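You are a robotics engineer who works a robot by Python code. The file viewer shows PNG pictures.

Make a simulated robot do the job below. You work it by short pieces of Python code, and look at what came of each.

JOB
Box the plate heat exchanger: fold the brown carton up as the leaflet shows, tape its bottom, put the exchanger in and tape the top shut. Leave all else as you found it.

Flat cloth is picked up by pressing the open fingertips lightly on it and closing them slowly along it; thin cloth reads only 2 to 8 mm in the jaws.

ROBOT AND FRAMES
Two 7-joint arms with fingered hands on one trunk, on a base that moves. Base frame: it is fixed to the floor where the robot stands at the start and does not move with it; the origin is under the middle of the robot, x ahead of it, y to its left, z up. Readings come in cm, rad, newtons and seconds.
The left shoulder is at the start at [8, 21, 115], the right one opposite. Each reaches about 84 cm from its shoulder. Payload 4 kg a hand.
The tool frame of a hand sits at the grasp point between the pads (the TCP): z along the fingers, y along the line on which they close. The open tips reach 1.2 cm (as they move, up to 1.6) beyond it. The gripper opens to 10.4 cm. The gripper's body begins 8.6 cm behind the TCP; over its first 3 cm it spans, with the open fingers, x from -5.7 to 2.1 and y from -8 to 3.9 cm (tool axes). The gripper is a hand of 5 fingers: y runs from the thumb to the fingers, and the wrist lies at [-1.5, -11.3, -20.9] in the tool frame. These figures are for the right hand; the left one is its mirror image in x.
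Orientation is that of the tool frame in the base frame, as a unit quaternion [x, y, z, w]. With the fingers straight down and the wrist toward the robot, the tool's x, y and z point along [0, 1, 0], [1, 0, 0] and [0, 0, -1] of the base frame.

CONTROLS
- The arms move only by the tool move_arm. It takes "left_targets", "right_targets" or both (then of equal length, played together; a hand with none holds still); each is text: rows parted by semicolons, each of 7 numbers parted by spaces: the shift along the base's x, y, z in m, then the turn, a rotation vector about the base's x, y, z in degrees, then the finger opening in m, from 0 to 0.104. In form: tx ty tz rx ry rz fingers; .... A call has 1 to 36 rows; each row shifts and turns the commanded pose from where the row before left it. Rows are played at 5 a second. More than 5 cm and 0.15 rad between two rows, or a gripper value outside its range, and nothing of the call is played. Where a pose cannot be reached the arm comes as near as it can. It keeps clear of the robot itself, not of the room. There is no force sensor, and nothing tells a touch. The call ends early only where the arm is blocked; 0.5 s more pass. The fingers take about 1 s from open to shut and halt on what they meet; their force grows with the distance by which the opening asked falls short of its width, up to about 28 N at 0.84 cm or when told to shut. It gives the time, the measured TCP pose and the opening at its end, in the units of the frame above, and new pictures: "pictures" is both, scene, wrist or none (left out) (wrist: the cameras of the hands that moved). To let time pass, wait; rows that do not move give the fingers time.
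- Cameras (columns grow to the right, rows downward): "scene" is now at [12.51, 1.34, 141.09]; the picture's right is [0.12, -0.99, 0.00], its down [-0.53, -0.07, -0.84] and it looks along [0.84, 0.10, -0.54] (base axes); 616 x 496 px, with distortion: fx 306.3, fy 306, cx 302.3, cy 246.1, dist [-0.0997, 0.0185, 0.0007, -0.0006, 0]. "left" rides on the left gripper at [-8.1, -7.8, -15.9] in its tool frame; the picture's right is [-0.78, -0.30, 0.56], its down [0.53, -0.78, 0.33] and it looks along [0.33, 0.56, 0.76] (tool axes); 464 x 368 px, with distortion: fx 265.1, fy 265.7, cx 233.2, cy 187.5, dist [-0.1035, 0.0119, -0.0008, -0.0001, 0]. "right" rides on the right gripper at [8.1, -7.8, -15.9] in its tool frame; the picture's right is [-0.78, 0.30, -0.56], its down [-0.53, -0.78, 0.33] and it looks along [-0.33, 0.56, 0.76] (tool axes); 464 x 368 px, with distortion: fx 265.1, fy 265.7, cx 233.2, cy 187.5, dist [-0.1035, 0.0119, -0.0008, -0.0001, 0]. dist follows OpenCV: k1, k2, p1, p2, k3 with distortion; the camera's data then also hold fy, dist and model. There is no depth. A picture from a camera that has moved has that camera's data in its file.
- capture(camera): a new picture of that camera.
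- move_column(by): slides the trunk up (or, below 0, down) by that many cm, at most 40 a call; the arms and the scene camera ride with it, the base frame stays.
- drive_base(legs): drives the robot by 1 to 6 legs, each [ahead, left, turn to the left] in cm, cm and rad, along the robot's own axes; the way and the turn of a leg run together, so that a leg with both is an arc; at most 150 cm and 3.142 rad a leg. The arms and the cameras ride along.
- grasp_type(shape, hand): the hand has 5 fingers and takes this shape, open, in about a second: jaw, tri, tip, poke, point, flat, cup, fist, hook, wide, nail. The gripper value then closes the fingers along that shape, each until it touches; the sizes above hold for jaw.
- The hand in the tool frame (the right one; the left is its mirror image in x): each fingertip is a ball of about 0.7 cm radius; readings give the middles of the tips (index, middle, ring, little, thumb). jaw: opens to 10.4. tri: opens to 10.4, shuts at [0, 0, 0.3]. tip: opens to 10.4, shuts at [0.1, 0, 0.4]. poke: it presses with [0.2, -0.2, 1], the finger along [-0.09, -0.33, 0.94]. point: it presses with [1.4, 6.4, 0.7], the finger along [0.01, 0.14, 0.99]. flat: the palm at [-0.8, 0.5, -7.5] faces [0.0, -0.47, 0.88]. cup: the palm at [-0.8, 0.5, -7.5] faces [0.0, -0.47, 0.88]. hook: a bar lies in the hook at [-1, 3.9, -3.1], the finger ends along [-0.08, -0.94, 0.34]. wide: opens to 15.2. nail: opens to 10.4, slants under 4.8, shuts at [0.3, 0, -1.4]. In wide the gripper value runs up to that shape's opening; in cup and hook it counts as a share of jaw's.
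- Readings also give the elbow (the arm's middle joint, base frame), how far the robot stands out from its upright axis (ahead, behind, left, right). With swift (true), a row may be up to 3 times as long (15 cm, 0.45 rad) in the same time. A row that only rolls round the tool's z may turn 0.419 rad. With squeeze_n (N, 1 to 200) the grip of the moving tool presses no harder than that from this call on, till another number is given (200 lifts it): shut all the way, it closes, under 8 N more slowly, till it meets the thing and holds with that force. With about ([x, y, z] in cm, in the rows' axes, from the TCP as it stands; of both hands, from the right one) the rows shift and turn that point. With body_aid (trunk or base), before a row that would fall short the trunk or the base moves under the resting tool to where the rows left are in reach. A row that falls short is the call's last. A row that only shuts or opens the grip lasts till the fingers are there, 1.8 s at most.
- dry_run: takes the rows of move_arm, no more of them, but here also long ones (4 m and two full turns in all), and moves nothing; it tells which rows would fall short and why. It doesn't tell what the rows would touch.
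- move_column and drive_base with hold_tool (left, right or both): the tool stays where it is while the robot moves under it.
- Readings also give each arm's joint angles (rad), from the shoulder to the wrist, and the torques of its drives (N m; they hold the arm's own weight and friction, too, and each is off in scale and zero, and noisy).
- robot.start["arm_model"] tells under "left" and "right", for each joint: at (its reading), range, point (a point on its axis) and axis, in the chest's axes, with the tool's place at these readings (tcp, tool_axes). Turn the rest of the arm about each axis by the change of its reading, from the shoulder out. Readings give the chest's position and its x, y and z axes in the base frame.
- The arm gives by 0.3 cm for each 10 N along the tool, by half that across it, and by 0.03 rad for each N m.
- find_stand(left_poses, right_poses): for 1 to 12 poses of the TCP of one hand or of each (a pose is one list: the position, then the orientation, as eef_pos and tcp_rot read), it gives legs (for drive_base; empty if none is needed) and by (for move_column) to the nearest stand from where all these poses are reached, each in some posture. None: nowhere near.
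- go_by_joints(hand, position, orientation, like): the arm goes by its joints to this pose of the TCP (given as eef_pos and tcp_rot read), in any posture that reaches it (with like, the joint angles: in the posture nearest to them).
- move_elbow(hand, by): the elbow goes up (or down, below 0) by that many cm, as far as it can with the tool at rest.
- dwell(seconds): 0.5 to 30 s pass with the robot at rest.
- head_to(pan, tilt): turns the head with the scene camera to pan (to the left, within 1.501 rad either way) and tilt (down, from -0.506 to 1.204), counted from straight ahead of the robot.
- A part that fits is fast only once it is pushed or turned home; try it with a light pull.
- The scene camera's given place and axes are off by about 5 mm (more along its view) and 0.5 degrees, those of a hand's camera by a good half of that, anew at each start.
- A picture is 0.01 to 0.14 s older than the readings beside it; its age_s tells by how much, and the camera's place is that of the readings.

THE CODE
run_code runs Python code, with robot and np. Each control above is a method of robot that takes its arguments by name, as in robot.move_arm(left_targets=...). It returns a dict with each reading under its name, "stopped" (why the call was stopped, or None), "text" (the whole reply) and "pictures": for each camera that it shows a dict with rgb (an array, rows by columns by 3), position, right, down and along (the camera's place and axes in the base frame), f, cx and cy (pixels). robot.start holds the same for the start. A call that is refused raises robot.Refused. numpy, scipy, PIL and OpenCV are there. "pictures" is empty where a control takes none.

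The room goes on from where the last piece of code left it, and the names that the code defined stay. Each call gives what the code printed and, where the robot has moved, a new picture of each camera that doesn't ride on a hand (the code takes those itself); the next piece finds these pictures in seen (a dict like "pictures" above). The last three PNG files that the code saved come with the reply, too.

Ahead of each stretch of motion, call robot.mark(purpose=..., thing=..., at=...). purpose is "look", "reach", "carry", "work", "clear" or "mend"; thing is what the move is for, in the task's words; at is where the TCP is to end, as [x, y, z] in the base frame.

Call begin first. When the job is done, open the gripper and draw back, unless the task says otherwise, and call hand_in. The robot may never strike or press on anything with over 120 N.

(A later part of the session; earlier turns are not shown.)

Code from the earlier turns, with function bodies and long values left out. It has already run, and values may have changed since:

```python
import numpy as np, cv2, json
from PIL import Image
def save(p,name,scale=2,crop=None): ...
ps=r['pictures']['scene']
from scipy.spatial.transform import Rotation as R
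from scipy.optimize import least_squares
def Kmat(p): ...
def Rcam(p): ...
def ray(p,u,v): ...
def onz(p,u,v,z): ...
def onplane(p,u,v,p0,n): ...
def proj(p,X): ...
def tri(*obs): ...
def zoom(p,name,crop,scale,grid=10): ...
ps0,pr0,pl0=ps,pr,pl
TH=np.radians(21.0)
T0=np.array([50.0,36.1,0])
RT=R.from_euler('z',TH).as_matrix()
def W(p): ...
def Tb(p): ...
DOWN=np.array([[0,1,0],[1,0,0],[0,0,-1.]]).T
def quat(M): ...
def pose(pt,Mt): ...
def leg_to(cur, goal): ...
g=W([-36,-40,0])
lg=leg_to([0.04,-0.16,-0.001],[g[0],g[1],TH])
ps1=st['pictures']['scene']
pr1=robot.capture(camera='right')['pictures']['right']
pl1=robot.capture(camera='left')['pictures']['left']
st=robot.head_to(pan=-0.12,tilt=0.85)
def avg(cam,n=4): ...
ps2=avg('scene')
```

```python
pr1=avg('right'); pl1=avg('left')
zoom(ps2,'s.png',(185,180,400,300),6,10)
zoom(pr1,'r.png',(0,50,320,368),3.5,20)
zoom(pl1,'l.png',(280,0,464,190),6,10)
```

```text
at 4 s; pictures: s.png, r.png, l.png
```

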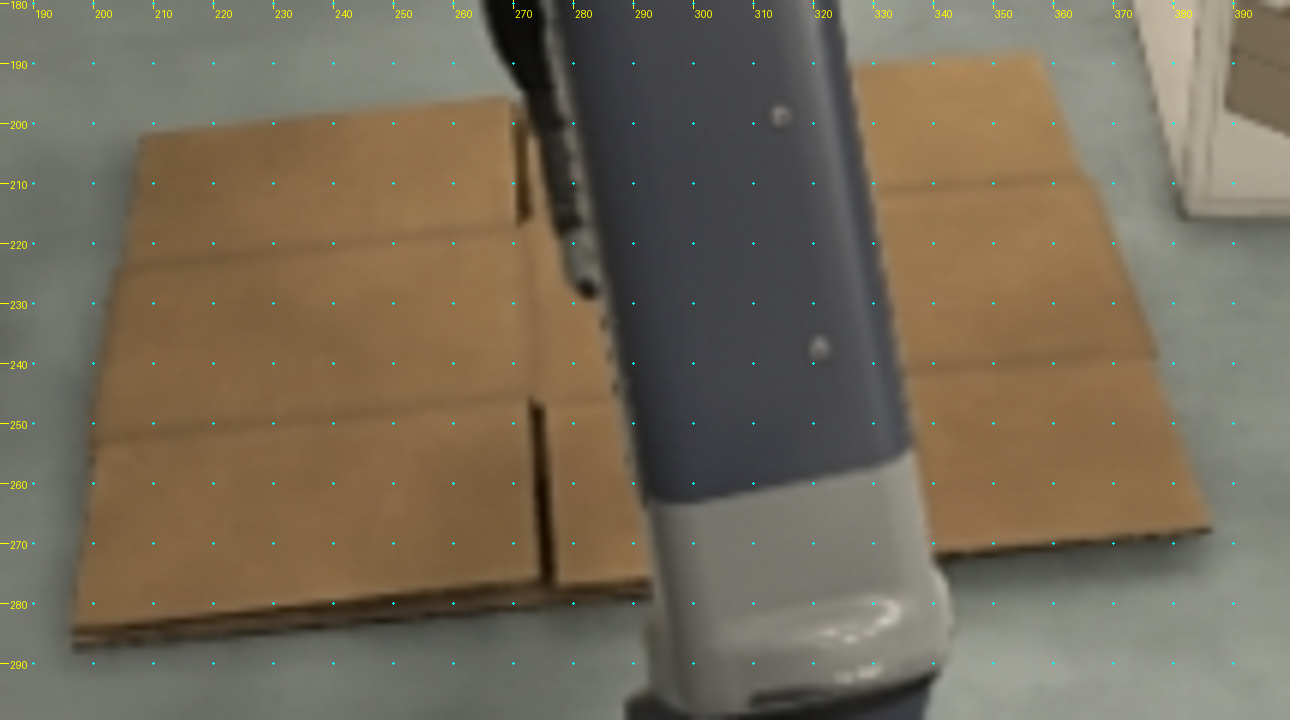

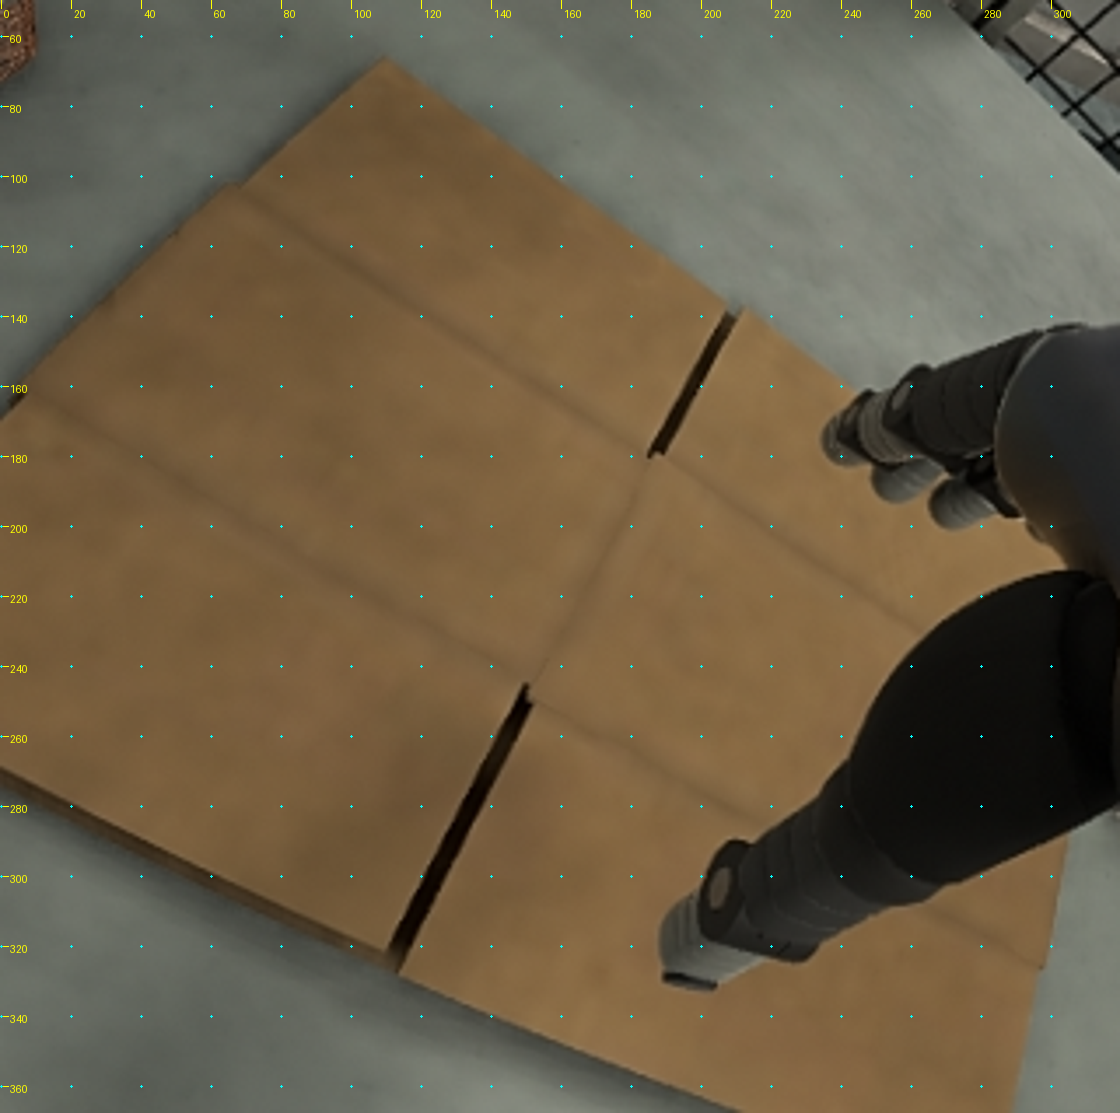

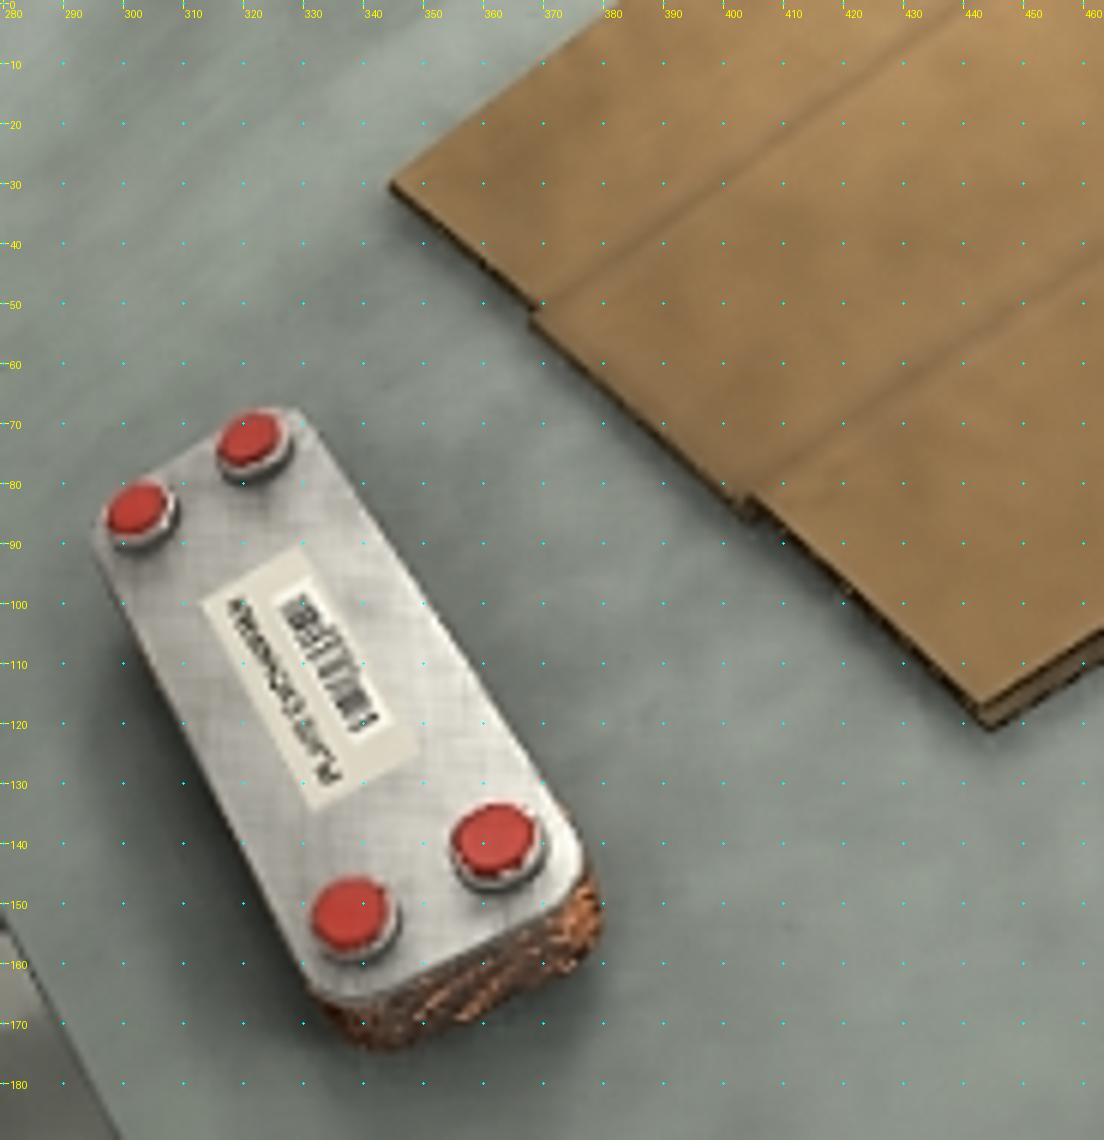

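```python
for p,c in [(ps0,'scene'),(ps1,'scene'),(ps2,'scene'),(pr0,'right'),(pr1,'right'),(pl0,'left'),(pl1,'left')]: p['cam']=c
OBS={
'nl':[(ps0,259.5,301.5),(pr0,61.5,73),(pl0,346,52.5),(ps2,196.7,284),(pl1,443.3,116.7),(ps1,249.7,372.3)],
'nlb':[(ps0,260,304.5),(pr0,60.5,79),(pl0,348,56),(ps2,196.7,288),(pl1,444.5,121.3)],
'fl':[(ps0,249,249),(pl0,258.5,30.3),(ps2,207.7,201.8),(pr1,110,65.8),(pl1,344.5,29.7),(ps1,275.3,289.8)],
'cfl':[(ps2,203.5,224),(pr1,65.5,101.7),(pl1,367.7,52.3),(pl0,279.7,37)],
'cnl':[(ps2,199,253),(pl1,402.5,84.5),(pl0,310,45.5),(pr0,78.3,28)],
'sn':[(ps0,313,272.7),(pr0,191.3,76.5),(ps2,273.7,246),(pr1,150.7,247.3)],
'sf':[(pr0,196,36),(ps2,271.7,216.5),(pr1,187,180)],
'snl':[(pr0,186.3,116),(ps2,274.3,275.7),(pr1,110.2,321.7),(ps0,319.7,290.5)],
'snr':[(pr0,189.3,120),(ps2,277,276.7),(pr1,113.7,327.7)],
'sfr':[(pr0,201,9.3),(pr1,212,137.5)],
'fr':[(pr0,288.3,62.7),(ps2,358,188)],
'cnr':[(pr0,297.7,127),(ps2,377.3,238.5),(pr1,297.7,326)],
'cfr':[(pr0,291.7,89.5),(ps2,366,208.5)],
'nr':[(ps2,386.3,267),(ps1,451.3,391.5)],
'c1':[(ps0,207.5,260.5),(pl0,238.5,70.5),(pl1,302.2,84.2),(ps2,148,220.2)],
'c2':[(ps0,220,259.7),(pl0,250,57.5),(pl1,320.8,72.2),(ps2,162.7,219.7)],
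'c3':[(ps0,200,294),(pl0,280,99),(pl1,337.8,151.5),(ps2,123.5,271.2)],
'c4':[(ps0,214.3,293),(pl0,294,84.3),(pl1,361.7,139.2),(ps2,140.2,271.2)],
'tnl':[(ps0,165,361),(pl0,323.5,189),(ps2,72,354),(pl1,346.5,280),(ps1,116.5,416.5)],
'lbl':[(pr0,302,105),(ps2,381.7,215.3),(ps1,450,331.5)],
'lbr':[(pr0,396.5,172),(ps0,493.5,240.5),(ps2,536.5,218)],
'ltl':[(ps0,379.7,158.5),(ps2,391.2,87.5),(ps1,469.3,206.5)],
'ltr':[(ps0,490,156.5),(ps2,560.5,97.5)],
'lbase':[(pr0,299,54.5),(ps2,371.5,172),(ps1,441.5,283.5)],
}
CAL={c:np.zeros(6) for c in ('scene','left','right')}
def corr(p,cal=None):
    c=(cal or CAL)[p['cam']]; q=dict(p); Rm=Rcam(p)
    U,S,Vt=np.linalg.svd(Rm); Rm=U@Vt
    q['position']=np.array(p['position'])+Rm@c[:3]; R2=Rm@R.from_rotvec(c[3:]).as_matrix()
    q['right'],q['down'],q['along']=R2.T; return q
def BA(OBS,verbose=True):
    names=list(OBS); X0=np.array([tri(*OBS[n])[0] for n in names]); cams=list(CAL)
    def f(x):
        cal={c:x[6*i:6*i+6] for i,c in enumerate(cams)}; X=x[18:].reshape(-1,3); r=[]; cache={}
        for i,c in enumerate(cams):
            s=1 if c=='scene' else .6
            r+=list(cal[c][:3]/(np.array([.35,.35,.6])*s))+list(cal[c][3:]/(0.007*s))
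        for n,P in zip(names,X):
            for p,u,v in OBS[n]:
                if id(p) not in cache: cache[id(p)]=corr(p,cal)
                r+=list((proj(cache[id(p)],P)[0]-[u,v])/0.6)
        return np.array(r)
    s=least_squares(f,np.r_[np.zeros(18),X0.ravel()],loss='soft_l1')
    for i,c in enumerate(cams): CAL[c]=s.x[6*i:6*i+6]; print(c,CAL[c][:3],np.degrees(CAL[c][3:]))
    X=dict(zip(names,s.x[18:].reshape(-1,3)))
    if verbose:
        for n in names: print(n,Tb(X[n]),[round(float(np.linalg.norm(proj(corr(p),X[n])[0]-[u,v])),1) for p,u,v in OBS[n]])
    return X
PX=BA(OBS)
```

```text
scene [ 0.33 -0.21 -0.3 ] [ 0.07 -0.03  0.53]
left [ 0.09 -0.02  0.27] [-0.09 -0.11 -0.14]
right [-0.1  -0.17 -0.15] [-0.   -0.03  0.36]
nl [ 13.06 -22.82  86.52] [0.2, 0.5, 0.2, 0.3, 0.2, 0.7]
nlb [ 12.72 -22.79  85.79] [0.4, 0.2, 0.2, 0.7, 0.1]
fl [ 39.84 -23.    86.18] [0.4, 0.6, 0.8, 0.4, 0.3, 0.6]
cfl [ 31.28 -22.57  86.24] [0.2, 0.5, 0.6, 0.1]
cnl [ 21.77 -22.46  86.2 ] [0.4, 1.0, 0.4, 0.4]
sn [ 21.27 -39.51  86.76] [0.8, 0.3, 0.6, 0.1]
sf [ 31.08 -39.61  86.95] [0.3, 0.3, 0.4]
snl [ 12.95 -39.17  87.01] [0.2, 0.1, 0.0, 0.5]
snr [ 12.59 -39.74  86.95] [0.3, 0.4, 0.2]
sfr [ 39.76 -40.06  86.84] [0.1, 0.0]
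fr [ 40.28 -63.75  86.39] [0.0, 0.0]
cnr [ 20.83 -63.39  86.79] [0.8, 0.6, 0.2]
cfr [ 31.99 -63.87  86.13] [0.1, 0.1]
nr [ 13.91 -64.04  84.76] [0.0, 0.0]
c1 [ 30.92 -10.02  89.78] [0.3, 0.4, 0.6, 0.9]
c2 [ 30.54 -13.67  89.79] [0.2, 0.5, 0.8, 0.7]
c3 [15.55 -8.23 89.95] [0.7, 0.4, 0.3, 0.3]
c4 [ 15.19 -11.83  89.87] [0.6, 0.4, 0.1, 0.2]
tnl [ 0.16  0.   85.43] [0.1, 0.6, 0.6, 0.8, 0.5]
lbl [ 29.83 -67.63  85.38] [0.0, 0.2, 0.2]
lbr [  24.19 -109.72   85.44] [0.2, 1.0, 0.4]
ltl [ 43.73 -69.21 112.17] [0.2, 0.3, 0.4]
ltr [  36.95 -109.19  112.66] [0.2, 0.1]
lbase [ 49.05 -70.33  85.04] [0.1, 0.3, 0.4]
at 4 s; pictures: none, as the robot has not moved
```

```python
ZT=85.4
AM=robot.start['arm_model']
def fk(h,q,full=False):
    m=AM[h]; Rm=np.eye(3); t=np.zeros(3); pts=[]; axs=[]
    for i in range(7):
        a=np.array(m['axis'][i]); a=a/np.linalg.norm(a); p=np.array(m['point'][i])
        pts.append(Rm@p+t); axs.append(Rm@a)
        Ri=R.from_rotvec(a*(q[i]-m['at'][i])).as_matrix()
        t=Rm@(p-Ri@p)+t; Rm=Rm@Ri
    P=Rm@np.array(m['tcp'])+t; M=Rm@np.array(m['tool_axes']).T
    return (P,M,np.array(pts),np.array(axs)) if full else (P,M)
def chest(s): return Tb(s['chest position']), RT.T@np.array(s['chest axes']).T
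def cur(h,s=None):
    s=s or st; return Tb(s[h+'_eef_pos']), RT.T@R.from_quat(s[h+'_tcp_rot']).as_matrix()
def rot(ax,deg):
    v={'u':[1,0,0],'v':[0,1,0],'z':[0,0,1]}[ax] if isinstance(ax,str) else ax
    v=np.array(v,float); return R.from_rotvec(v/np.linalg.norm(v)*np.radians(deg)).as_matrix()
def ik_all(h,P,M,ch,n=72):
    # analytic-ish: sweep the elbow round the shoulder-wrist line, solve numerically from neighbours
    c,Rc=ch; Pc=Rc.T@(np.array(P)-c); Mc=Rc.T@M; rg=np.array(AM[h]['range']); out=[]
    rng=np.random.default_rng(0)
    for k in range(n):
        q=rng.uniform(rg[:,0],rg[:,1])
        q,e=ik_local(h,Pc,Mc,q)
        if e<0.1: out.append(q)
    return out
def ik_local(h,Pc,Mc,q,it=60):
    rg=np.array(AM[h]['range']); q=np.array(q,float)
    for i in range(it):
        P,M,pts,axs=fk(h,q,True)
        e=np.r_[Pc-P,20*R.from_matrix(Mc@M.T).as_rotvec()]
        if np.linalg.norm(e)<0.02: break
        J=np.r_[np.cross(axs,P-pts).T,20*axs.T]
        free=np.ones(7)
        for _ in range(3):
            Jf=J*free; dq=Jf.T@np.linalg.solve(Jf@Jf.T+1.0*np.eye(6),e)
            bad=((q<=rg[:,0]+1e-6)&(dq<0))|((q>=rg[:,1]-1e-6)&(dq>0))
            if not bad.any(): break
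            free[bad]=0
        dq*=min(1,0.4/max(1e-9,np.abs(dq).max())); q=np.clip(q+dq,rg[:,0],rg[:,1])
    return q,np.linalg.norm(e)
for h in ('left','right'):
    P,M=fk(h,st[h+'_joint angles']); c,Rc=chest(st); print(c+Rc@P,cur(h)[0])
print(chest(st))
robot.mark(purpose='reach',thing='brown carton',at=[float(x) for x in W([26,-45,118])])
st=robot.move_column(by=18); 
st=robot.drive_base(legs=[[11,-2,0]])
st=robot.grasp_type(shape='flat',hand='left'); st=robot.grasp_type(shape='flat',hand='right'); print(st['text'])
```

```text
[  2.45   1.51 109.82] [  2.68   1.8  109.53]
[ 20.61 -41.8  100.3 ] [ 20.65 -41.71 100.11]
(array([-35.89, -39.67, 115.03]), array([[ 1.  , -0.01,  0.  ],
       [ 0.01,  1.  ,  0.  ],
       [-0.  , -0.  ,  1.  ]]))
time_s: 10.3
left_eef_pos: [63.09, 40.9, 127.72]
left_tcp_rot: [0.564, 0.826, -0.003, 0.0]
left_width: 0.0
left_shape: flat
left_fingertips: [[-1.18, 9.6, -2.5], [1.05, 10.57, -1.97], [3.32, 9.83, -2.43], [5.42, 7.36, -3.38], [-4.06, 5.71, -4.71]]
left_joint angles: [1.292, 1.265, -0.511, 1.838, 1.239, -2.016, 0.145]
left_joint torques: [-0.31, 12.3, 1.44, 0.93, -0.07, 0.96, 0.07]
left_elbow: [37.52, 38.58, 121.99]
right_eef_pos: [95.42, 6.88, 118.18]
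right_tcp_rot: [0.563, 0.826, -0.001, 0.0]
right_width: 9.58
right_shape: flat
right_fingertips: [[1.06, 9.65, -2.36], [-0.98, 10.39, -1.66], [-3.19, 9.39, -2.04], [-5.4, 7.38, -3.43], [4.77, 5.14, -4.31]]
right_joint angles: [-0.646, 1.014, 0.319, 1.48, -0.51, -1.784, 0.099]
right_joint torques: [-0.4, 13.69, -0.87, 4.55, -0.18, 0.99, 0.07]
right_elbow: [68.93, -7.33, 115.35]
trunk travel left (down, up): [-70.3, 13.7]
robot x, y, heading: [41.93, -11.9, 0.374]
stands out: [68.5, 27.0, 54.9, 29.8]
chest position: [41.78, -11.43, 132.88]
chest axes: [[0.9308, 0.3655, -0.0024], [-0.3655, 0.9308, -0.0017], [0.0017, 0.0024, 1.0]]
head pan, tilt: [-0.119, 0.85]
at 10 s; pictures: scene
```

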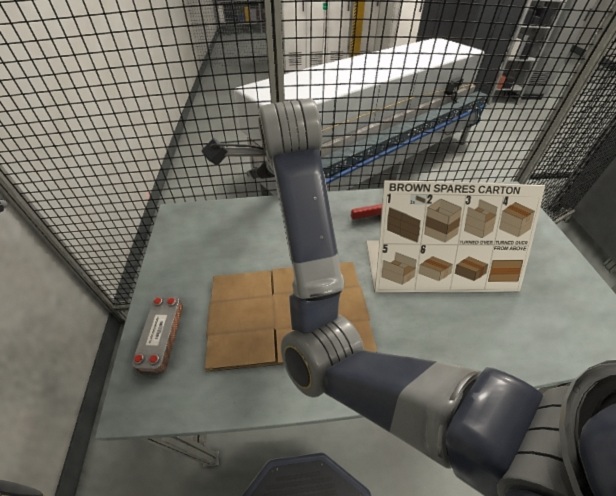

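```python
def cap(cam,n=3):
    global st
    rs=[robot.capture(camera=cam) for i in range(n)]
    p=dict(rs[-1]['pictures'][cam]); p['rgb']=np.mean([r['pictures'][cam]['rgb'].astype(float) for r in rs],0).round().astype(np.uint8); p['cam']=cam
    if 'left_eef_pos' in rs[-1]: st=rs[-1]
    return p
pr2=cap('right'); pl2=cap('left'); ps3=cap('scene')
print(st['text'])
save(pr2,'r.png',2); save(pl2,'l.png',2)
```

```text
time_s: 10.3
left_eef_pos: [63.09, 40.9, 127.72]
left_tcp_rot: [0.564, 0.826, -0.003, 0.0]
left_width: 0.0
left_shape: flat
left_fingertips: [[-1.18, 9.6, -2.5], [1.05, 10.57, -1.97], [3.32, 9.83, -2.43], [5.42, 7.36, -3.38], [-4.06, 5.71, -4.71]]
left_joint angles: [1.292, 1.265, -0.511, 1.838, 1.239, -2.016, 0.145]
left_joint torques: [-0.31, 12.3, 1.44, 0.93, -0.07, 0.96, 0.07]
left_elbow: [37.52, 38.58, 121.99]
right_eef_pos: [95.42, 6.88, 118.18]
right_tcp_rot: [0.563, 0.826, -0.001, 0.0]
right_width: 9.58
right_shape: flat
right_fingertips: [[1.06, 9.65, -2.36], [-0.98, 10.39, -1.66], [-3.19, 9.39, -2.04], [-5.4, 7.38, -3.43], [4.77, 5.14, -4.31]]
right_joint angles: [-0.646, 1.014, 0.319, 1.48, -0.51, -1.784, 0.099]
right_joint torques: [-0.4, 13.69, -0.87, 4.55, -0.18, 0.99, 0.07]
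right_elbow: [68.93, -7.33, 115.35]
trunk travel left (down, up): [-70.3, 13.7]
robot x, y, heading: [41.93, -11.9, 0.374]
stands out: [68.5, 27.0, 54.9, 29.8]
chest position: [41.78, -11.43, 132.88]
chest axes: [[0.9308, 0.3655, -0.0024], [-0.3655, 0.9308, -0.0017], [0.0017, 0.0024, 1.0]]
head pan, tilt: [-0.119, 0.85]
at 10 s; pictures: r.png, l.png
```

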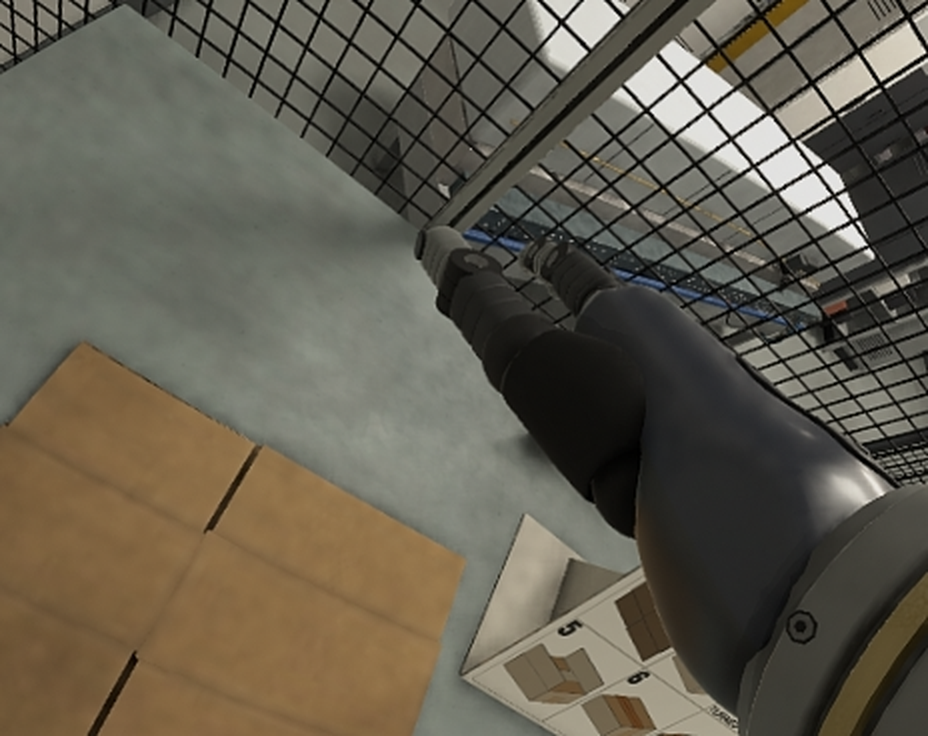

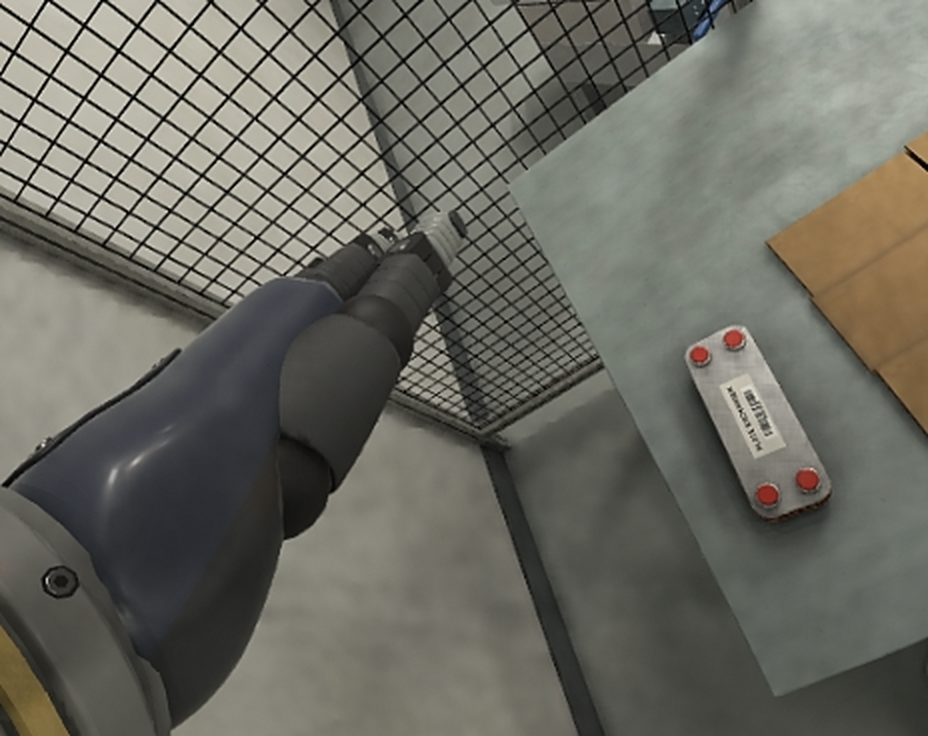

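```python
from scipy.spatial.transform import Slerp
from scipy.interpolate import PchipInterpolator
CMD={}; GRIP={'left':0.104,'right':0.104}
def sync(hs=('left','right')):
    for h in hs: CMD[h]=cur(h)
sync()
def nrm(v): v=np.array(v,float); return v/np.linalg.norm(v)
def flatM(F,N):
    F=nrm(F); N=np.array(N,float); N=nrm(N-F*(N@F)); c,s=0.882,0.471
    y=nrm(c*F-s*N); z=nrm(s*F+c*N); return np.stack([np.cross(y,z),y,z],1)
def toolM(z,y):
    z=nrm(z); y=np.array(y,float); y=nrm(y-z*(y@z)); return np.stack([np.cross(y,z),y,z],1)
def mir(h,p): p=np.array(p,float); return p*np.array([-1,1,1]) if h=='left' else p
MID=np.array([-1.02,10.52,-1.9])   # middle fingertip, flat shape, right hand
def at(h,pt,M,tp=MID): return (np.array(pt,float)-M@mir(h,tp),M)
def ang(A,B): return np.linalg.norm(R.from_matrix(A@B.T).as_rotvec())
def plan(wps,step=4.0,astep=0.13,minrows=None,ref=None):
    """wps: {hand:[(P,M[,grip]),...]} equal lengths; returns {hand:[(P,M,g)...]} smooth through waypoints"""
    hs=list(wps); n=len(wps[hs[0]]); seq={}
    for h in hs:
        g=GRIP[h]; s=[(CMD[h][0],CMD[h][1],g)]
        for w in wps[h]:
            if len(w)>2 and w[2] is not None: g=w[2]
            s.append((np.array(w[0],float),w[1],g))
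        seq[h]=s
    steps=np.broadcast_to(step,(n,)); asteps=np.broadcast_to(astep,(n,))
    for fac in (1,1.1,1.2,1.35,1.5,1.8,2.2):
        cnt=[]
        for i in range(n):
            k=max(max(np.linalg.norm(seq[h][i+1][0]-seq[h][i][0])/steps[i],ang(seq[h][i+1][1],seq[h][i][1])/asteps[i]) for h in hs)
            cnt.append(max(1 if minrows is None else np.broadcast_to(minrows,(n,))[i],int(np.ceil(k*fac-1e-6))))
        t=np.r_[0,np.cumsum(cnt)]; tt=np.arange(1,t[-1]+1); out={}; ok=True
        for h in hs:
            rp=np.zeros(3) if ref is None else mir(h,ref)
            Ms=Slerp(t,R.from_matrix(np.array([s[1] for s in seq[h]])))(tt).as_matrix()
            Q=np.array([s[0]+s[1]@rp for s in seq[h]])
            Ps=(PchipInterpolator(t,Q)(tt) if n>1 else Q[0]+np.outer(tt/t[-1],Q[1]-Q[0]))-Ms@rp
            gs=np.interp(tt,t,[s[2] for s in seq[h]])
            out[h]=list(zip(Ps,Ms,gs))
            if np.linalg.norm(np.diff(np.r_[[seq[h][0][0]],Ps],axis=0),axis=1).max()>4.9: ok=False
        if ok: return out
    raise Exception('steps too long')
def rows(h,path,start=None):
    P,M=start or CMD[h]; rs=[]
    for p,m,g in path:
        d=RT@(p-P)/100; rv=np.degrees(RT@R.from_matrix(m@M.T).as_rotvec())
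        rs.append(' '.join('%.5f'%x for x in d)+' '+' '.join('%.4f'%x for x in rv)+' %.4f'%g); P,M=p,m
    return rs
def dry(pl):
    kw={}
    for h in pl:
        p=pl[h]
        if len(p)>36:
            idx=np.unique(np.round(np.linspace(0,len(p)-1,36)).astype(int)); p=[p[i] for i in idx]
        kw[h+'_targets']='; '.join(rows(h,p))
    r=robot.dry_run(**kw); print('dry',[len(pl[h]) for h in pl],r['text'][:900]); return r
def report(hs=('left','right')):
    for h in hs:
        P,M=cur(h); print(h,'tcp',P,'err',P-CMD[h][0],'rot',np.degrees(R.from_matrix(M@CMD[h][1].T).as_rotvec()),'w',st[h+'_width'],'elbow',Tb(st[h+'_elbow']),'q',st[h+'_joint angles'])
def tips(h):
    P,M=cur(h); return np.array([P+M@np.array(t) for t in st[h+'_fingertips']])
def run(pl,**kw):
    global st
    hs=list(pl); n=len(pl[hs[0]]); k=int(np.ceil(n/36)); b=np.round(np.linspace(0,n,k+1)).astype(int)
    for i,j in zip(b[:-1],b[1:]):
        a={h+'_targets':'; '.join(rows(h,pl[h][i:j])) for h in hs}
        st=robot.move_arm(**a,**kw)
        for h in hs: CMD[h]=pl[h][j-1][:2]; GRIP[h]=float(pl[h][j-1][2])
        if st['stopped']:
            print('STOPPED',st['stopped']); report(hs); sync(hs); return False
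    report(hs); return True
def mark(purpose,thing,P): robot.mark(purpose=purpose,thing=thing,at=[round(float(x),1) for x in W(P)])
def simq(h,path,q=None,ch=None):
    c,Rc=ch or chest(st); q=np.array(st[h+'_joint angles']) if q is None else q; out=[]
    for p,m,*g in path:
        q,e=ik_local(h,Rc.T@(p-c),Rc.T@m,q); pts=fk(h,q,True)[2]; out.append((q,e,c+Rc@pts[3],c+Rc@pts[5]))
    return out
def postures(h,P,M,ch=None,n=40):
    ch=ch or chest(st); rg=np.array(AM[h]['range']); sol=ik_all(h,P,M,ch,n)
    L=[]
    for q in sol:
        pts=fk(h,q,True)[2]; L.append((min((q-rg[:,0]).min(),(rg[:,1]-q).min()),q,ch[0]+ch[1]@pts[3]))
    L.sort(key=lambda a:-a[0])
    for m,q,e in L[:4]: print('  margin %.2f'%m,q,'elbow',e)
    if not L: print('  none')
    return L
MR0=flatM([0,0,-1],[0,1,0]); ML0=flatM([0,0,-1],[0,-1,0])
print(chest(st)[0])
for h,pt,M in [('right',[25,-65,86.2],MR0),('right',[25,-47.5,99],MR0),('left',[25,-21.3,86.2],ML0),('right',[26,-55,99],rot('v',-90)@MR0),('left',[36,-29,99],rot('v',-90)@ML0)]:
    print(h,pt); postures(h,*at(h,pt,M))
```

```text
[-24.71 -41.43 132.88]
right [25, -65, 86.2]
  margin 0.60 [ 0.9   0.92 -1.38  1.26 -1.83  1.4  -1.3 ] elbow [ -3.57 -82.21 114.38]
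  margin 0.54 [ 0.88  0.85 -1.27  1.26 -1.92  1.47 -1.32] elbow [ -4.02 -80.76 112.67]
  margin 0.51 [-0.38  1.41  2.06  1.26 -1.3  -1.42  0.57] elbow [ 10.05 -49.58 129.13]
  margin 0.47 [-0.43  1.3   1.9   1.26 -1.13 -1.53  0.62] elbow [  8.64 -48.42 125.4 ]
right [25, -47.5, 99]
  margin 0.57 [ 0.5   1.19 -1.32  1.43  1.43 -1.42  2.43] elbow [  6.59 -77.34 121.15]
  margin 0.52 [ 0.48  1.12 -1.23  1.43 -1.79  1.48 -0.73] elbow [  6.13 -76.37 119.23]
  margin 0.46 [ 0.45  1.06 -1.14  1.43 -1.86  1.55 -0.74] elbow [  5.64 -75.22 117.42]
  margin 0.42 [-0.9   1.58  1.79  1.43 -1.24 -1.58  1.01] elbow [  0.07 -37.69 133.68]
left [25, -21.3, 86.2]
  margin 0.61 [ 0.81  0.89 -1.35  1.27 -1.87  1.4  -1.23] elbow [ -2.82  -2.33 113.74]
  margin 0.55 [ 0.79  0.83 -1.25  1.27 -1.95  1.45 -1.25] elbow [ -3.29  -3.6  112.28]
  margin 0.51 [-0.52  1.32  1.93  1.27 -1.14 -1.49  0.67] elbow [  7.42 -36.56 126.22]
  margin 0.49 [-0.47  1.42  2.07  1.27 -1.28 -1.39  0.63] elbow [  8.69 -35.54 129.41]
right [26, -55, 99]
  margin 0.68 [-0.63 -0.47  0.29  1.67 -0.15  0.36  1.84] elbow [-29.43 -71.17 106.99]
  margin 0.65 [-0.85 -0.5   0.38  1.67  0.23  0.37  1.53] elbow [-27.93 -74.28 107.53]
  margin 0.57 [ 0.07 -0.43 -0.07  1.67 -0.97  0.53  2.44] elbow [-31.24 -61.77 106.52]
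  margin 0.52 [ 1.19 -0.63 -0.53  1.67  1.49 -1.09 -0.51] elbow [-24.95 -45.23 109.7 ]
left [36, -29, 99]
  margin 0.78 [ 1.09 -0.19 -0.97  1.44  1.79 -0.58 -0.44] elbow [-21.7  -25.83 103.64]
  margin 0.64 [-0.57 -0.1   0.43  1.44  2.22 -0.38 -0.65] elbow [-21.7  -18.66 103.23]
  margin 0.62 [-0.98 -0.14  0.77  1.44 -0.74  0.33  2.38] elbow [-21.37 -16.79 103.36]
  margin 0.53 [-0.67 -0.11  0.52  1.44 -0.88  0.37  2.48] elbow [-21.64 -18.27 103.25]
at 10 s; pictures: none, as the robot has not moved
```

```python
PR,MRc=CMD['right']; PL,MLc=CMD['left']; print(PR,PL)
Mv=rot('z',-55)@DOWN
w1={'right':[([33,-50,116],Mv)],'left':[at('left',[18,-10,118],rot('z',50)@DOWN)]}
p1=plan(w1); dry(p1)
w2={'right':w1['right']+[at('right',[25,-62,104],MR0),at('right',[25,-65.3,90],MR0)],'left':w1['left']+[at('left',[24,-19,103],ML0),at('left',[25,-21,90],ML0)]}
p2=plan(w2); dry(p2)
for h in p2:
    for q,e,el,wr in simq(h,p2[h])[::4]: print(h,q,round(e,2),el,wr)
print([ (p+m@MID).round(1) for p,m,g in p2['right']])
```

```text
[ 31.93 -43.56 118.18] [ 13.94  -0.21 127.72]
dry [8, 8] every row is in reach
left fingertips at the last pose, as now bent (base frame): [[72.0, 31.5, 118.5], [70.3, 33.1, 118.1], [67.8, 33.1, 118.5], [65.1, 31.5, 119.5], [73.5, 26.8, 120.8]]
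right fingertips at the last pose, as now bent (base frame): [[107.3, -3.2, 118.4], [106.7, -5.4, 117.7], [104.7, -6.7, 118.0], [101.8, -7.4, 119.4], [105.6, 2.3, 120.4]]
dry [22, 22] every row is in reach
left fingertips at the last pose, as now bent (base frame): [[82.8, 26.1, 91.1], [80.7, 25.5, 90.0], [78.6, 24.6, 90.9], [76.7, 23.6, 93.5], [85.5, 27.3, 95.6]]
right fingertips at the last pose, as now bent (base frame): [[98.7, -15.2, 91.0], [96.7, -15.8, 90.0], [94.6, -16.4, 91.0], [92.6, -17.4, 93.4], [102.1, -13.6, 95.9]]
right [-0.65  1.01  0.32  1.45 -0.58 -1.78  0.2 ] 0.0 [  2.23 -47.18 115.43] [ 20.88 -44.66 138.89]
right [-0.65  1.04  0.31  1.34 -0.84 -1.83  0.6 ] 0.0 [  2.52 -46.93 115.97] [ 22.74 -42.71 137.83]
right [-0.61  1.1   0.38  1.21 -0.96 -1.93  0.92] 0.0 [  3.85 -46.82 117.74] [ 26.19 -44.04 137.67]
right [-0.66  1.22  0.84  1.35 -1.   -2.01  0.89] 0.0 [  4.02 -44.28 121.23] [ 26.47 -54.7  138.3 ]
right [-0.63  1.4   1.34  1.48 -1.11 -2.01  0.79] 0.0 [  5.74 -43.46 127.36] [ 24.7  -65.79 134.14]
right [-0.52  1.27  1.58  1.4  -0.99 -1.85  0.72] 0.0 [  6.98 -46.49 123.97] [ 24.52 -70.88 122.77]
left [ 1.3   1.23 -0.59  1.98  1.2  -2.01  0.35] 0.01 [-10.97   6.52 121.38] [  1.95  -2.94 146.83]
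left [ 1.17  1.42 -1.09  2.32  1.08 -2.01  1.39] 0.01 [ -7.41   7.38 127.54] [  1.69 -18.3  140.26]
left [ 0.88  1.65 -1.39  2.21  1.28 -1.98  2.17] 0.0 [  0.33   3.83 134.79] [  5.16 -25.73 137.4 ]
left [ 0.9   1.46 -1.31  1.87  1.4  -1.83  2.14] 0.0 [ -0.31   4.07 129.18] [ 14.83 -20.54 137.51]
left [ 0.87  1.28 -1.24  1.53  1.53 -1.68  2.11] 0.0 [ -0.33   2.58 123.63] [ 22.84 -13.97 133.26]
left [ 0.85  1.07 -1.34  1.4   1.42 -1.49  2.03] 0.0 [ -1.55   0.43 118.05] [ 24.44 -14.05 122.38]
[array([ 42.6, -46.7, 119.8]), array([ 42.5, -48.8, 119.6]), array([ 42.3, -50.8, 119.3]), array([ 41.8, -52.8, 119.1]), array([ 41.1, -54.6, 118.8]), array([ 40.2, -56.3, 118.5]), array([ 39.3, -57.8, 118.2]), array([ 38.2, -59.2, 117.9]), array([ 37.5, -60.2, 116.5]), array([ 36.5, -61.1, 115.1]), array([ 35.1, -61.7, 113.6]), array([ 33.5, -62.1, 112.3]), array([ 31.9, -62.4, 110.9]), array([ 30.1, -62.5, 109.5]), array([ 28.5, -62.5, 108.1]), array([ 27.1, -62.4, 106.8]), array([ 25.8, -62.2, 105.4]), array([ 25., -62., 104.]), array([ 25. , -62.7, 102.2]), array([ 25. , -63.5,  98.8]), array([ 25. , -64.4,  94.5]), array([ 25. , -65.3,  90. ])]
at 10 s; pictures: scene
```

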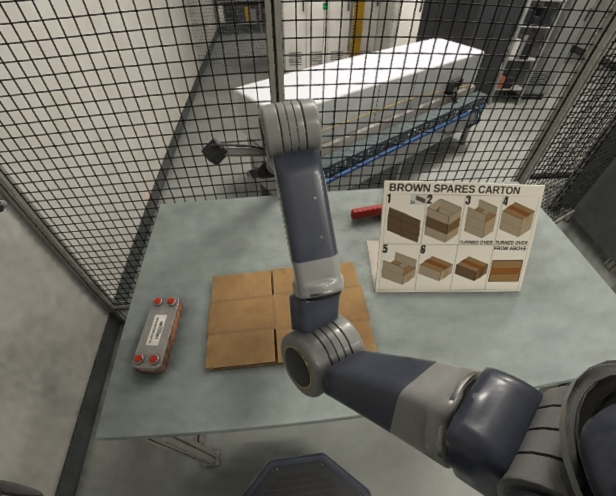

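```python
def jpath(h,q1,n=8,q0=None):
    c,Rc=chest(st); q0=np.array(st[h+'_joint angles']) if q0 is None else q0
    for t in np.linspace(0,1,n):
        P,M,pts,_=fk(h,q0+(q1-q0)*t,True); print('   tcp',c+Rc@P,'mid',c+Rc@(P+M@mir(h,MID)),'elbow',c+Rc@pts[3])
Pv=np.array([32,-50,116.]); Mv=rot('z',-55)@DOWN
c,Rc=chest(st)
for q0 in ([0.3,1.3,-0.9,1.3,0.5,-1.5,1.2],[0.2,1.2,-0.6,1.3,0.3,-1.7,1.2],[0.3,1.5,-1.3,1.3,0.7,-1.3,1.4]):
    q,e=ik_local('right',Rc.T@(Pv-c),Rc.T@Mv,q0); print(q,e); jpath('right',q,6)
```

```text
[ 0.15  1.53 -1.36  1.25  0.84 -2.01  1.86] 0.0001995365989592818
   tcp [ 31.77 -43.53 118.35] mid [ 42.3  -44.46 120.26] elbow [  2.22 -47.18 115.42]
   tcp [ 32.5  -38.42 124.65] mid [ 42.75 -40.19 127.31] elbow [  6.15 -50.19 117.94]
   tcp [ 31.87 -35.6  126.94] mid [ 41.94 -38.34 129.45] elbow [  9.4  -54.13 120.82]
   tcp [ 31.48 -36.04 125.17] mid [ 41.14 -40.34 127.07] elbow [ 11.66 -58.74 124.04]
   tcp [ 31.82 -40.74 120.81] mid [ 40.1  -47.42 122.26] elbow [ 12.75 -63.72 127.54]
   tcp [ 32. -50. 116.] mid [ 37.2 -59.2 117.9] elbow [ 12.57 -68.68 131.23]
[ 0.15  1.56 -1.41  1.25  0.9  -1.98  1.88] 0.0004641200416622739
   tcp [ 31.77 -43.53 118.35] mid [ 42.3  -44.46 120.26] elbow [  2.22 -47.18 115.42]
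   tcp [ 32.5  -38.   125.11] mid [ 42.74 -39.69 127.88] elbow [  6.27 -50.19 118.12]
   tcp [ 31.72 -34.89 127.57] mid [ 41.81 -37.45 130.21] elbow [  9.59 -54.17 121.21]
   tcp [ 31.27 -35.25 125.64] mid [ 41.   -39.34 127.63] elbow [ 11.87 -58.86 124.68]
   tcp [ 31.71 -40.18 120.98] mid [ 40.09 -46.73 122.47] elbow [ 12.89 -63.91 128.43]
   tcp [ 32. -50. 116.] mid [ 37.2 -59.2 117.9] elbow [ 12.57 -68.89 132.37]
[ 0.15  1.53 -1.36  1.25  0.84 -2.01  1.86] 0.0003057427149043306
   tcp [ 31.77 -43.53 118.35] mid [ 42.3  -44.46 120.26] elbow [  2.22 -47.18 115.42]
   tcp [ 32.5  -38.41 124.66] mid [ 42.75 -40.18 127.32] elbow [  6.16 -50.19 117.94]
   tcp [ 31.86 -35.59 126.95] mid [ 41.94 -38.32 129.46] elbow [  9.4  -54.13 120.82]
   tcp [ 31.48 -36.03 125.18] mid [ 41.13 -40.33 127.08] elbow [ 11.67 -58.74 124.05]
   tcp [ 31.82 -40.73 120.81] mid [ 40.1  -47.41 122.26] elbow [ 12.75 -63.72 127.56]
   tcp [ 32. -50. 116.] mid [ 37.2 -59.2 117.9] elbow [ 12.57 -68.68 131.25]
at 10 s; pictures: none, as the robot has not moved
```

```python
def camfrom(h,P,M):
    ref={'right':pr2,'left':pl2}[h]; s=STREF
    P0,M0=np.array(s[h+'_eef_pos']),R.from_quat(s[h+'_tcp_rot']).as_matrix()
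    q=dict(ref); Mb=RT@M; q['position']=W(P)+Mb@M0.T@(ref['position']-P0)
    for k in ('right','down','along'): q[k]=Mb@M0.T@ref[k]
    return q
STREF=st
for Pv,Mv in [([35,-49,112],rot('z',-55)@DOWN@rot('u',10)),([35,-49,112],rot('z',-55)@DOWN@rot('u',-10)),([36,-48,110],rot('z',-60)@DOWN),([36,-48,110],rot('z',-60)@rot('v',-12)@DOWN)]:
    Pv=np.array(Pv,float); q_=camfrom('right',Pv,Mv)
    print(Tb(q_['position']),proj(q_,[W([58,-67,88]),W([60,-80,88]),W([62,-92,88]),W([43.7,-69.2,112])]).round().tolist())
    q,e=ik_local('right',Rc.T@(Pv-c),Rc.T@Mv,[0.2,1.4,-1.3,1.2,0.8,-1.7,1.8]); print(q,e); jpath('right',q,4)
```

```text
[ 38.87 -40.36 128.89] [[191.0, 83.0], [239.0, 65.0], [274.0, 52.0], [335.0, 85.0]]
[ 0.12  1.46 -1.3   1.05  0.87 -1.85  1.75] 0.009962729811271793
   tcp [ 31.77 -43.53 118.35] mid [ 42.3  -44.46 120.26] elbow [  2.22 -47.18 115.42]
   tcp [ 33.12 -35.67 124.1 ] mid [ 43.43 -37.64 126.35] elbow [  8.03 -52.61 119.18]
   tcp [ 33.62 -36.53 120.03] mid [ 43.24 -41.26 120.73] elbow [ 11.71 -59.91 123.77]
   tcp [ 34.99 -49.01 112.01] mid [ 40.29 -58.35 112.05] elbow [ 12.52 -67.91 129.02]
[ 35.73 -35.87 126.21] [[152.0, 138.0], [195.0, 123.0], [223.0, 113.0], [289.0, 118.0]]
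[ 0.03  1.47 -1.49  1.11  0.67 -1.93  1.89] 0.0006799675736296117
   tcp [ 31.77 -43.53 118.35] mid [ 42.3  -44.46 120.26] elbow [  2.22 -47.18 115.42]
   tcp [ 32.06 -34.61 124.56] mid [ 42.19 -36.78 127.38] elbow [  7.79 -51.91 119.27]
   tcp [ 32.43 -35.09 119.94] mid [ 41.62 -40.03 122.46] elbow [ 11.61 -58.24 124.09]
   tcp [ 35. -49. 112.] mid [ 39.92 -57.8  115.7 ] elbow [ 12.96 -65.14 129.6 ]
[ 39.18 -37.26 125.79] [[170.0, 103.0], [213.0, 83.0], [243.0, 69.0], [321.0, 86.0]]
[-0.    1.44 -1.4   0.94  0.75 -1.87  1.87] 0.0006442200290100665
   tcp [ 31.77 -43.53 118.35] mid [ 42.3  -44.46 120.26] elbow [  2.22 -47.18 115.42]
   tcp [ 32.36 -33.96 122.77] mid [ 42.67 -36.   124.97] elbow [  7.54 -51.66 119.04]
   tcp [ 33.06 -34.51 117.51] mid [ 42.37 -39.72 118.71] elbow [ 11.33 -57.62 123.53]
   tcp [ 36. -48. 110.] mid [ 40.37 -57.62 111.9 ] elbow [ 12.91 -64.21 128.69]
[ 37.62 -34.56 123.84] [[147.0, 135.0], [188.0, 118.0], [214.0, 106.0], [293.0, 107.0]]
[-0.08  1.44 -1.51  0.93  0.65 -1.92  1.94] 0.003169542965911865
   tcp [ 31.77 -43.53 118.35] mid [ 42.3  -44.46 120.26] elbow [  2.22 -47.18 115.42]
   tcp [ 31.55 -33.1  122.45] mid [ 41.82 -35.12 124.88] elbow [  7.29 -51.11 119.03]
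   tcp [ 32.17 -33.66 116.68] mid [ 41.29 -38.88 118.9 ] elbow [ 11.08 -56.3  123.58]
   tcp [ 36. -48. 110.] mid [ 40.06 -57.08 114.05] elbow [ 12.97 -61.97 128.82]
at 10 s; pictures: none, as the robot has not moved
```

```python
def gj(h,P,M,like=None):
    global st
    kw=dict(hand=h,position=[float(x) for x in W(P)],orientation=[float(x) for x in quat(RT@M)])
    if like is not None: kw['like']=[float(x) for x in like]
    st=robot.go_by_joints(**kw); CMD[h]=(np.array(P,float),M); print('stopped',st['stopped']); report([h])
mark('reach','brown carton',at('right',[25,-65.3,90],MR0)[0])
gj('right',[36,-48,110],rot('z',-60)@DOWN,[0,1.44,-1.4,0.94,0.75,-1.87,1.87])
pr3=cap('right',6); save(pr3,'r.png',2); zoom(pr3,'r2.png',(140,40,290,140),8,10)
```

```text
stopped None
right tcp [ 36.01 -47.94 109.96] err [ 0.01  0.06 -0.04] rot [ 0.01 -0.11  0.08] w 0.0 elbow [ 12.61 -64.16 127.36] q [0.0, 1.403, -1.326, 0.969, 0.672, -1.897, 1.85]
at 14 s; pictures: scene, r.png, r2.png
```

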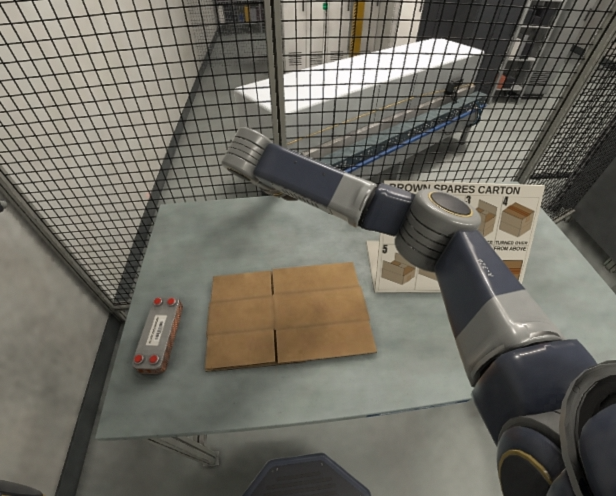

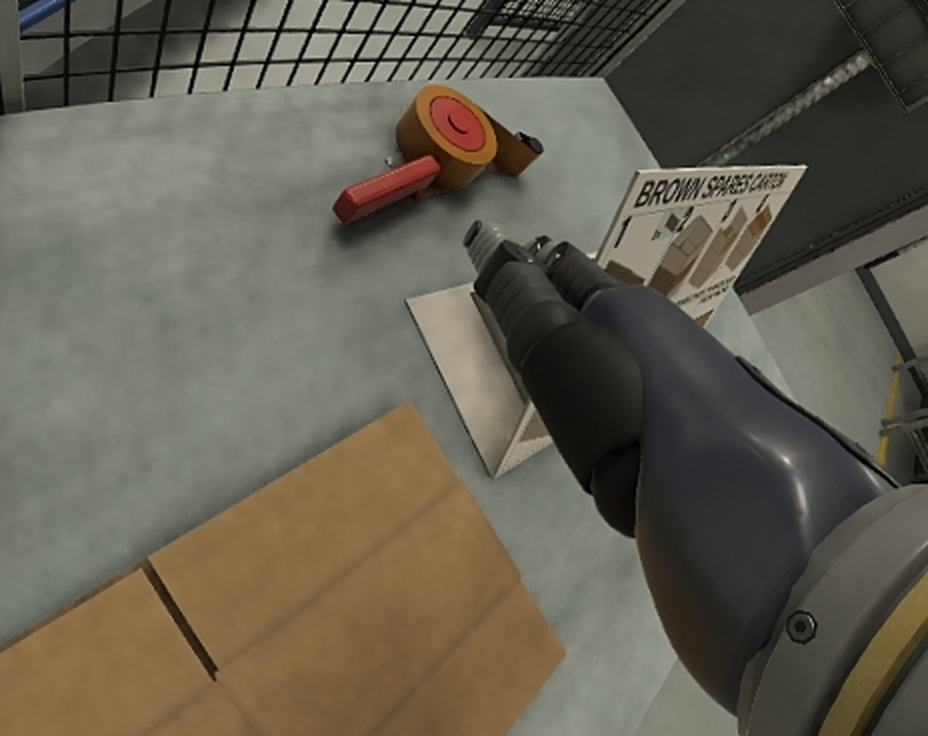

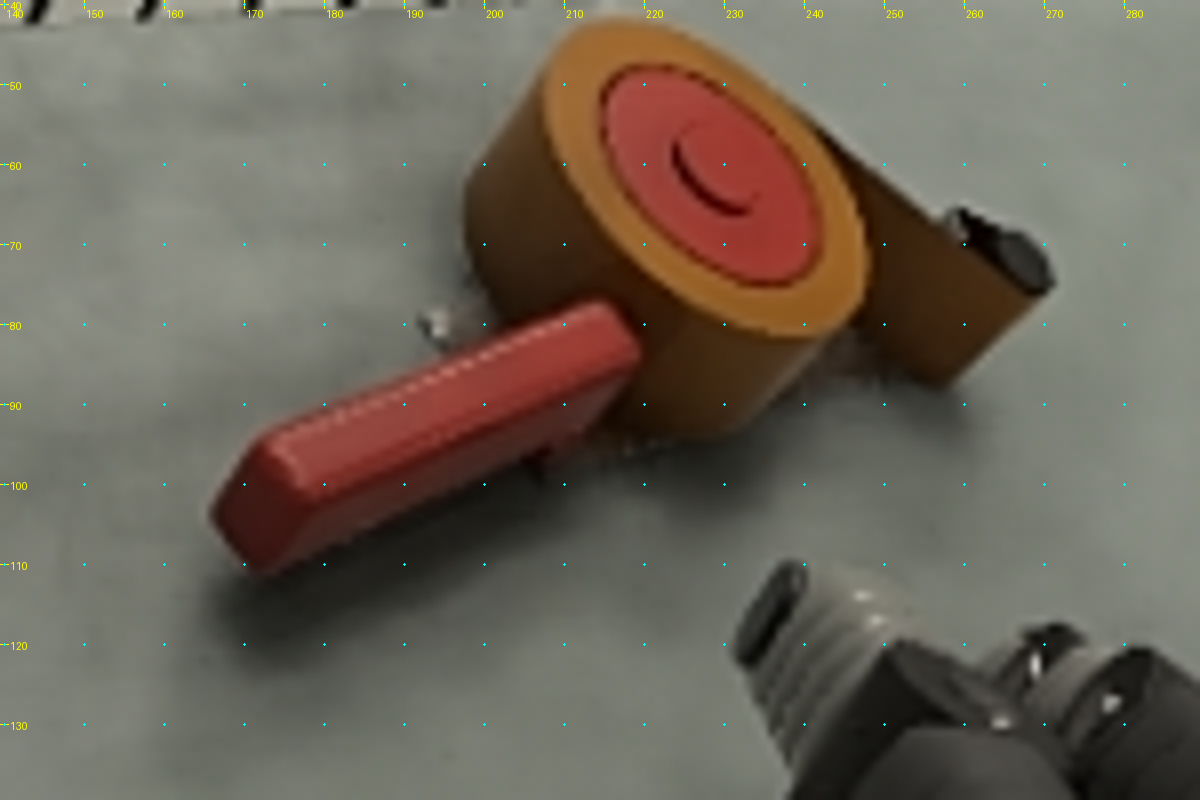

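```python
def T3(*obs):
    X,e=tri(*[(corr(p),u,v) for p,u,v in obs]); return Tb(X),e
def Z3(p,u,v,z): return Tb(onz(corr(p),u,v,z))
def PJ(p,X): return proj(corr(p),np.array([W(x) for x in np.atleast_2d(X)]))
def ortho(p,z,ur,vr,name,s=30,grid=2):
    from PIL import ImageDraw
    us=np.arange(ur[1],ur[0],-1/s); vs=np.arange(vr[1],vr[0],-1/s); V,U=np.meshgrid(vs,us)
    X=np.stack([U,V,np.full_like(U,z)],-1).reshape(-1,3)@RT.T+T0
    q=corr(p); cc=(X-q['position'])@Rcam(q); x=cc[:,0]/cc[:,2]; y=cc[:,1]/cc[:,2]; r2=x*x+y*y; k=q['dist']
    f=1+k[0]*r2+k[1]*r2*r2; xd=x*f+2*k[2]*x*y+k[3]*(r2+2*x*x); yd=y*f+k[2]*(r2+2*y*y)+2*k[3]*x*y
    mx=(xd*q['f']+q['cx']).reshape(U.shape).astype(np.float32); my=(yd*q['fy']+q['cy']).reshape(U.shape).astype(np.float32)
    im=Image.fromarray(cv2.remap(p['rgb'],mx,my,cv2.INTER_CUBIC)); d=ImageDraw.Draw(im)
    for u in range(int(np.ceil(ur[0]/grid))*grid,int(ur[1]),grid):
        d.text((2,(ur[1]-u)*s-5),str(u),fill=(255,255,0))
        for v in range(int(np.ceil(vr[0]/grid))*grid,int(vr[1]),grid):
            x,y=(vr[1]-v)*s,(ur[1]-u)*s; d.ellipse([x-1,y-1,x+1,y+1],fill=(0,255,255))
    for v in range(int(np.ceil(vr[0]/grid))*grid,int(vr[1]),grid): d.text(((vr[1]-v)*s-8,2),str(v),fill=(255,255,0))
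    im.save(name)
print('hub',T3((pr3,229,60.3),(pr0,341,34.3),(pr1,396,176.5)))
print('handle end top near',T3((pr3,177.3,101.5),(pr0,291.5,22),(ps2,355,144.5)))
ortho(pr3,91.2,(48,74),(-100,-62),'a.png'); ortho(pr3,85.7,(48,74),(-100,-62),'b.png')
zoom(pr1,'c.png',(330,135,440,225),10,10)
```

```text
hub (array([ 63.13, -85.32,  91.05]), [0.17, 0.03, 0.2])
handle end top near (array([ 57.78, -67.22,  88.53]), [1.08, 1.4, 0.92])
at 14 s; pictures: a.png, b.png, c.png
```

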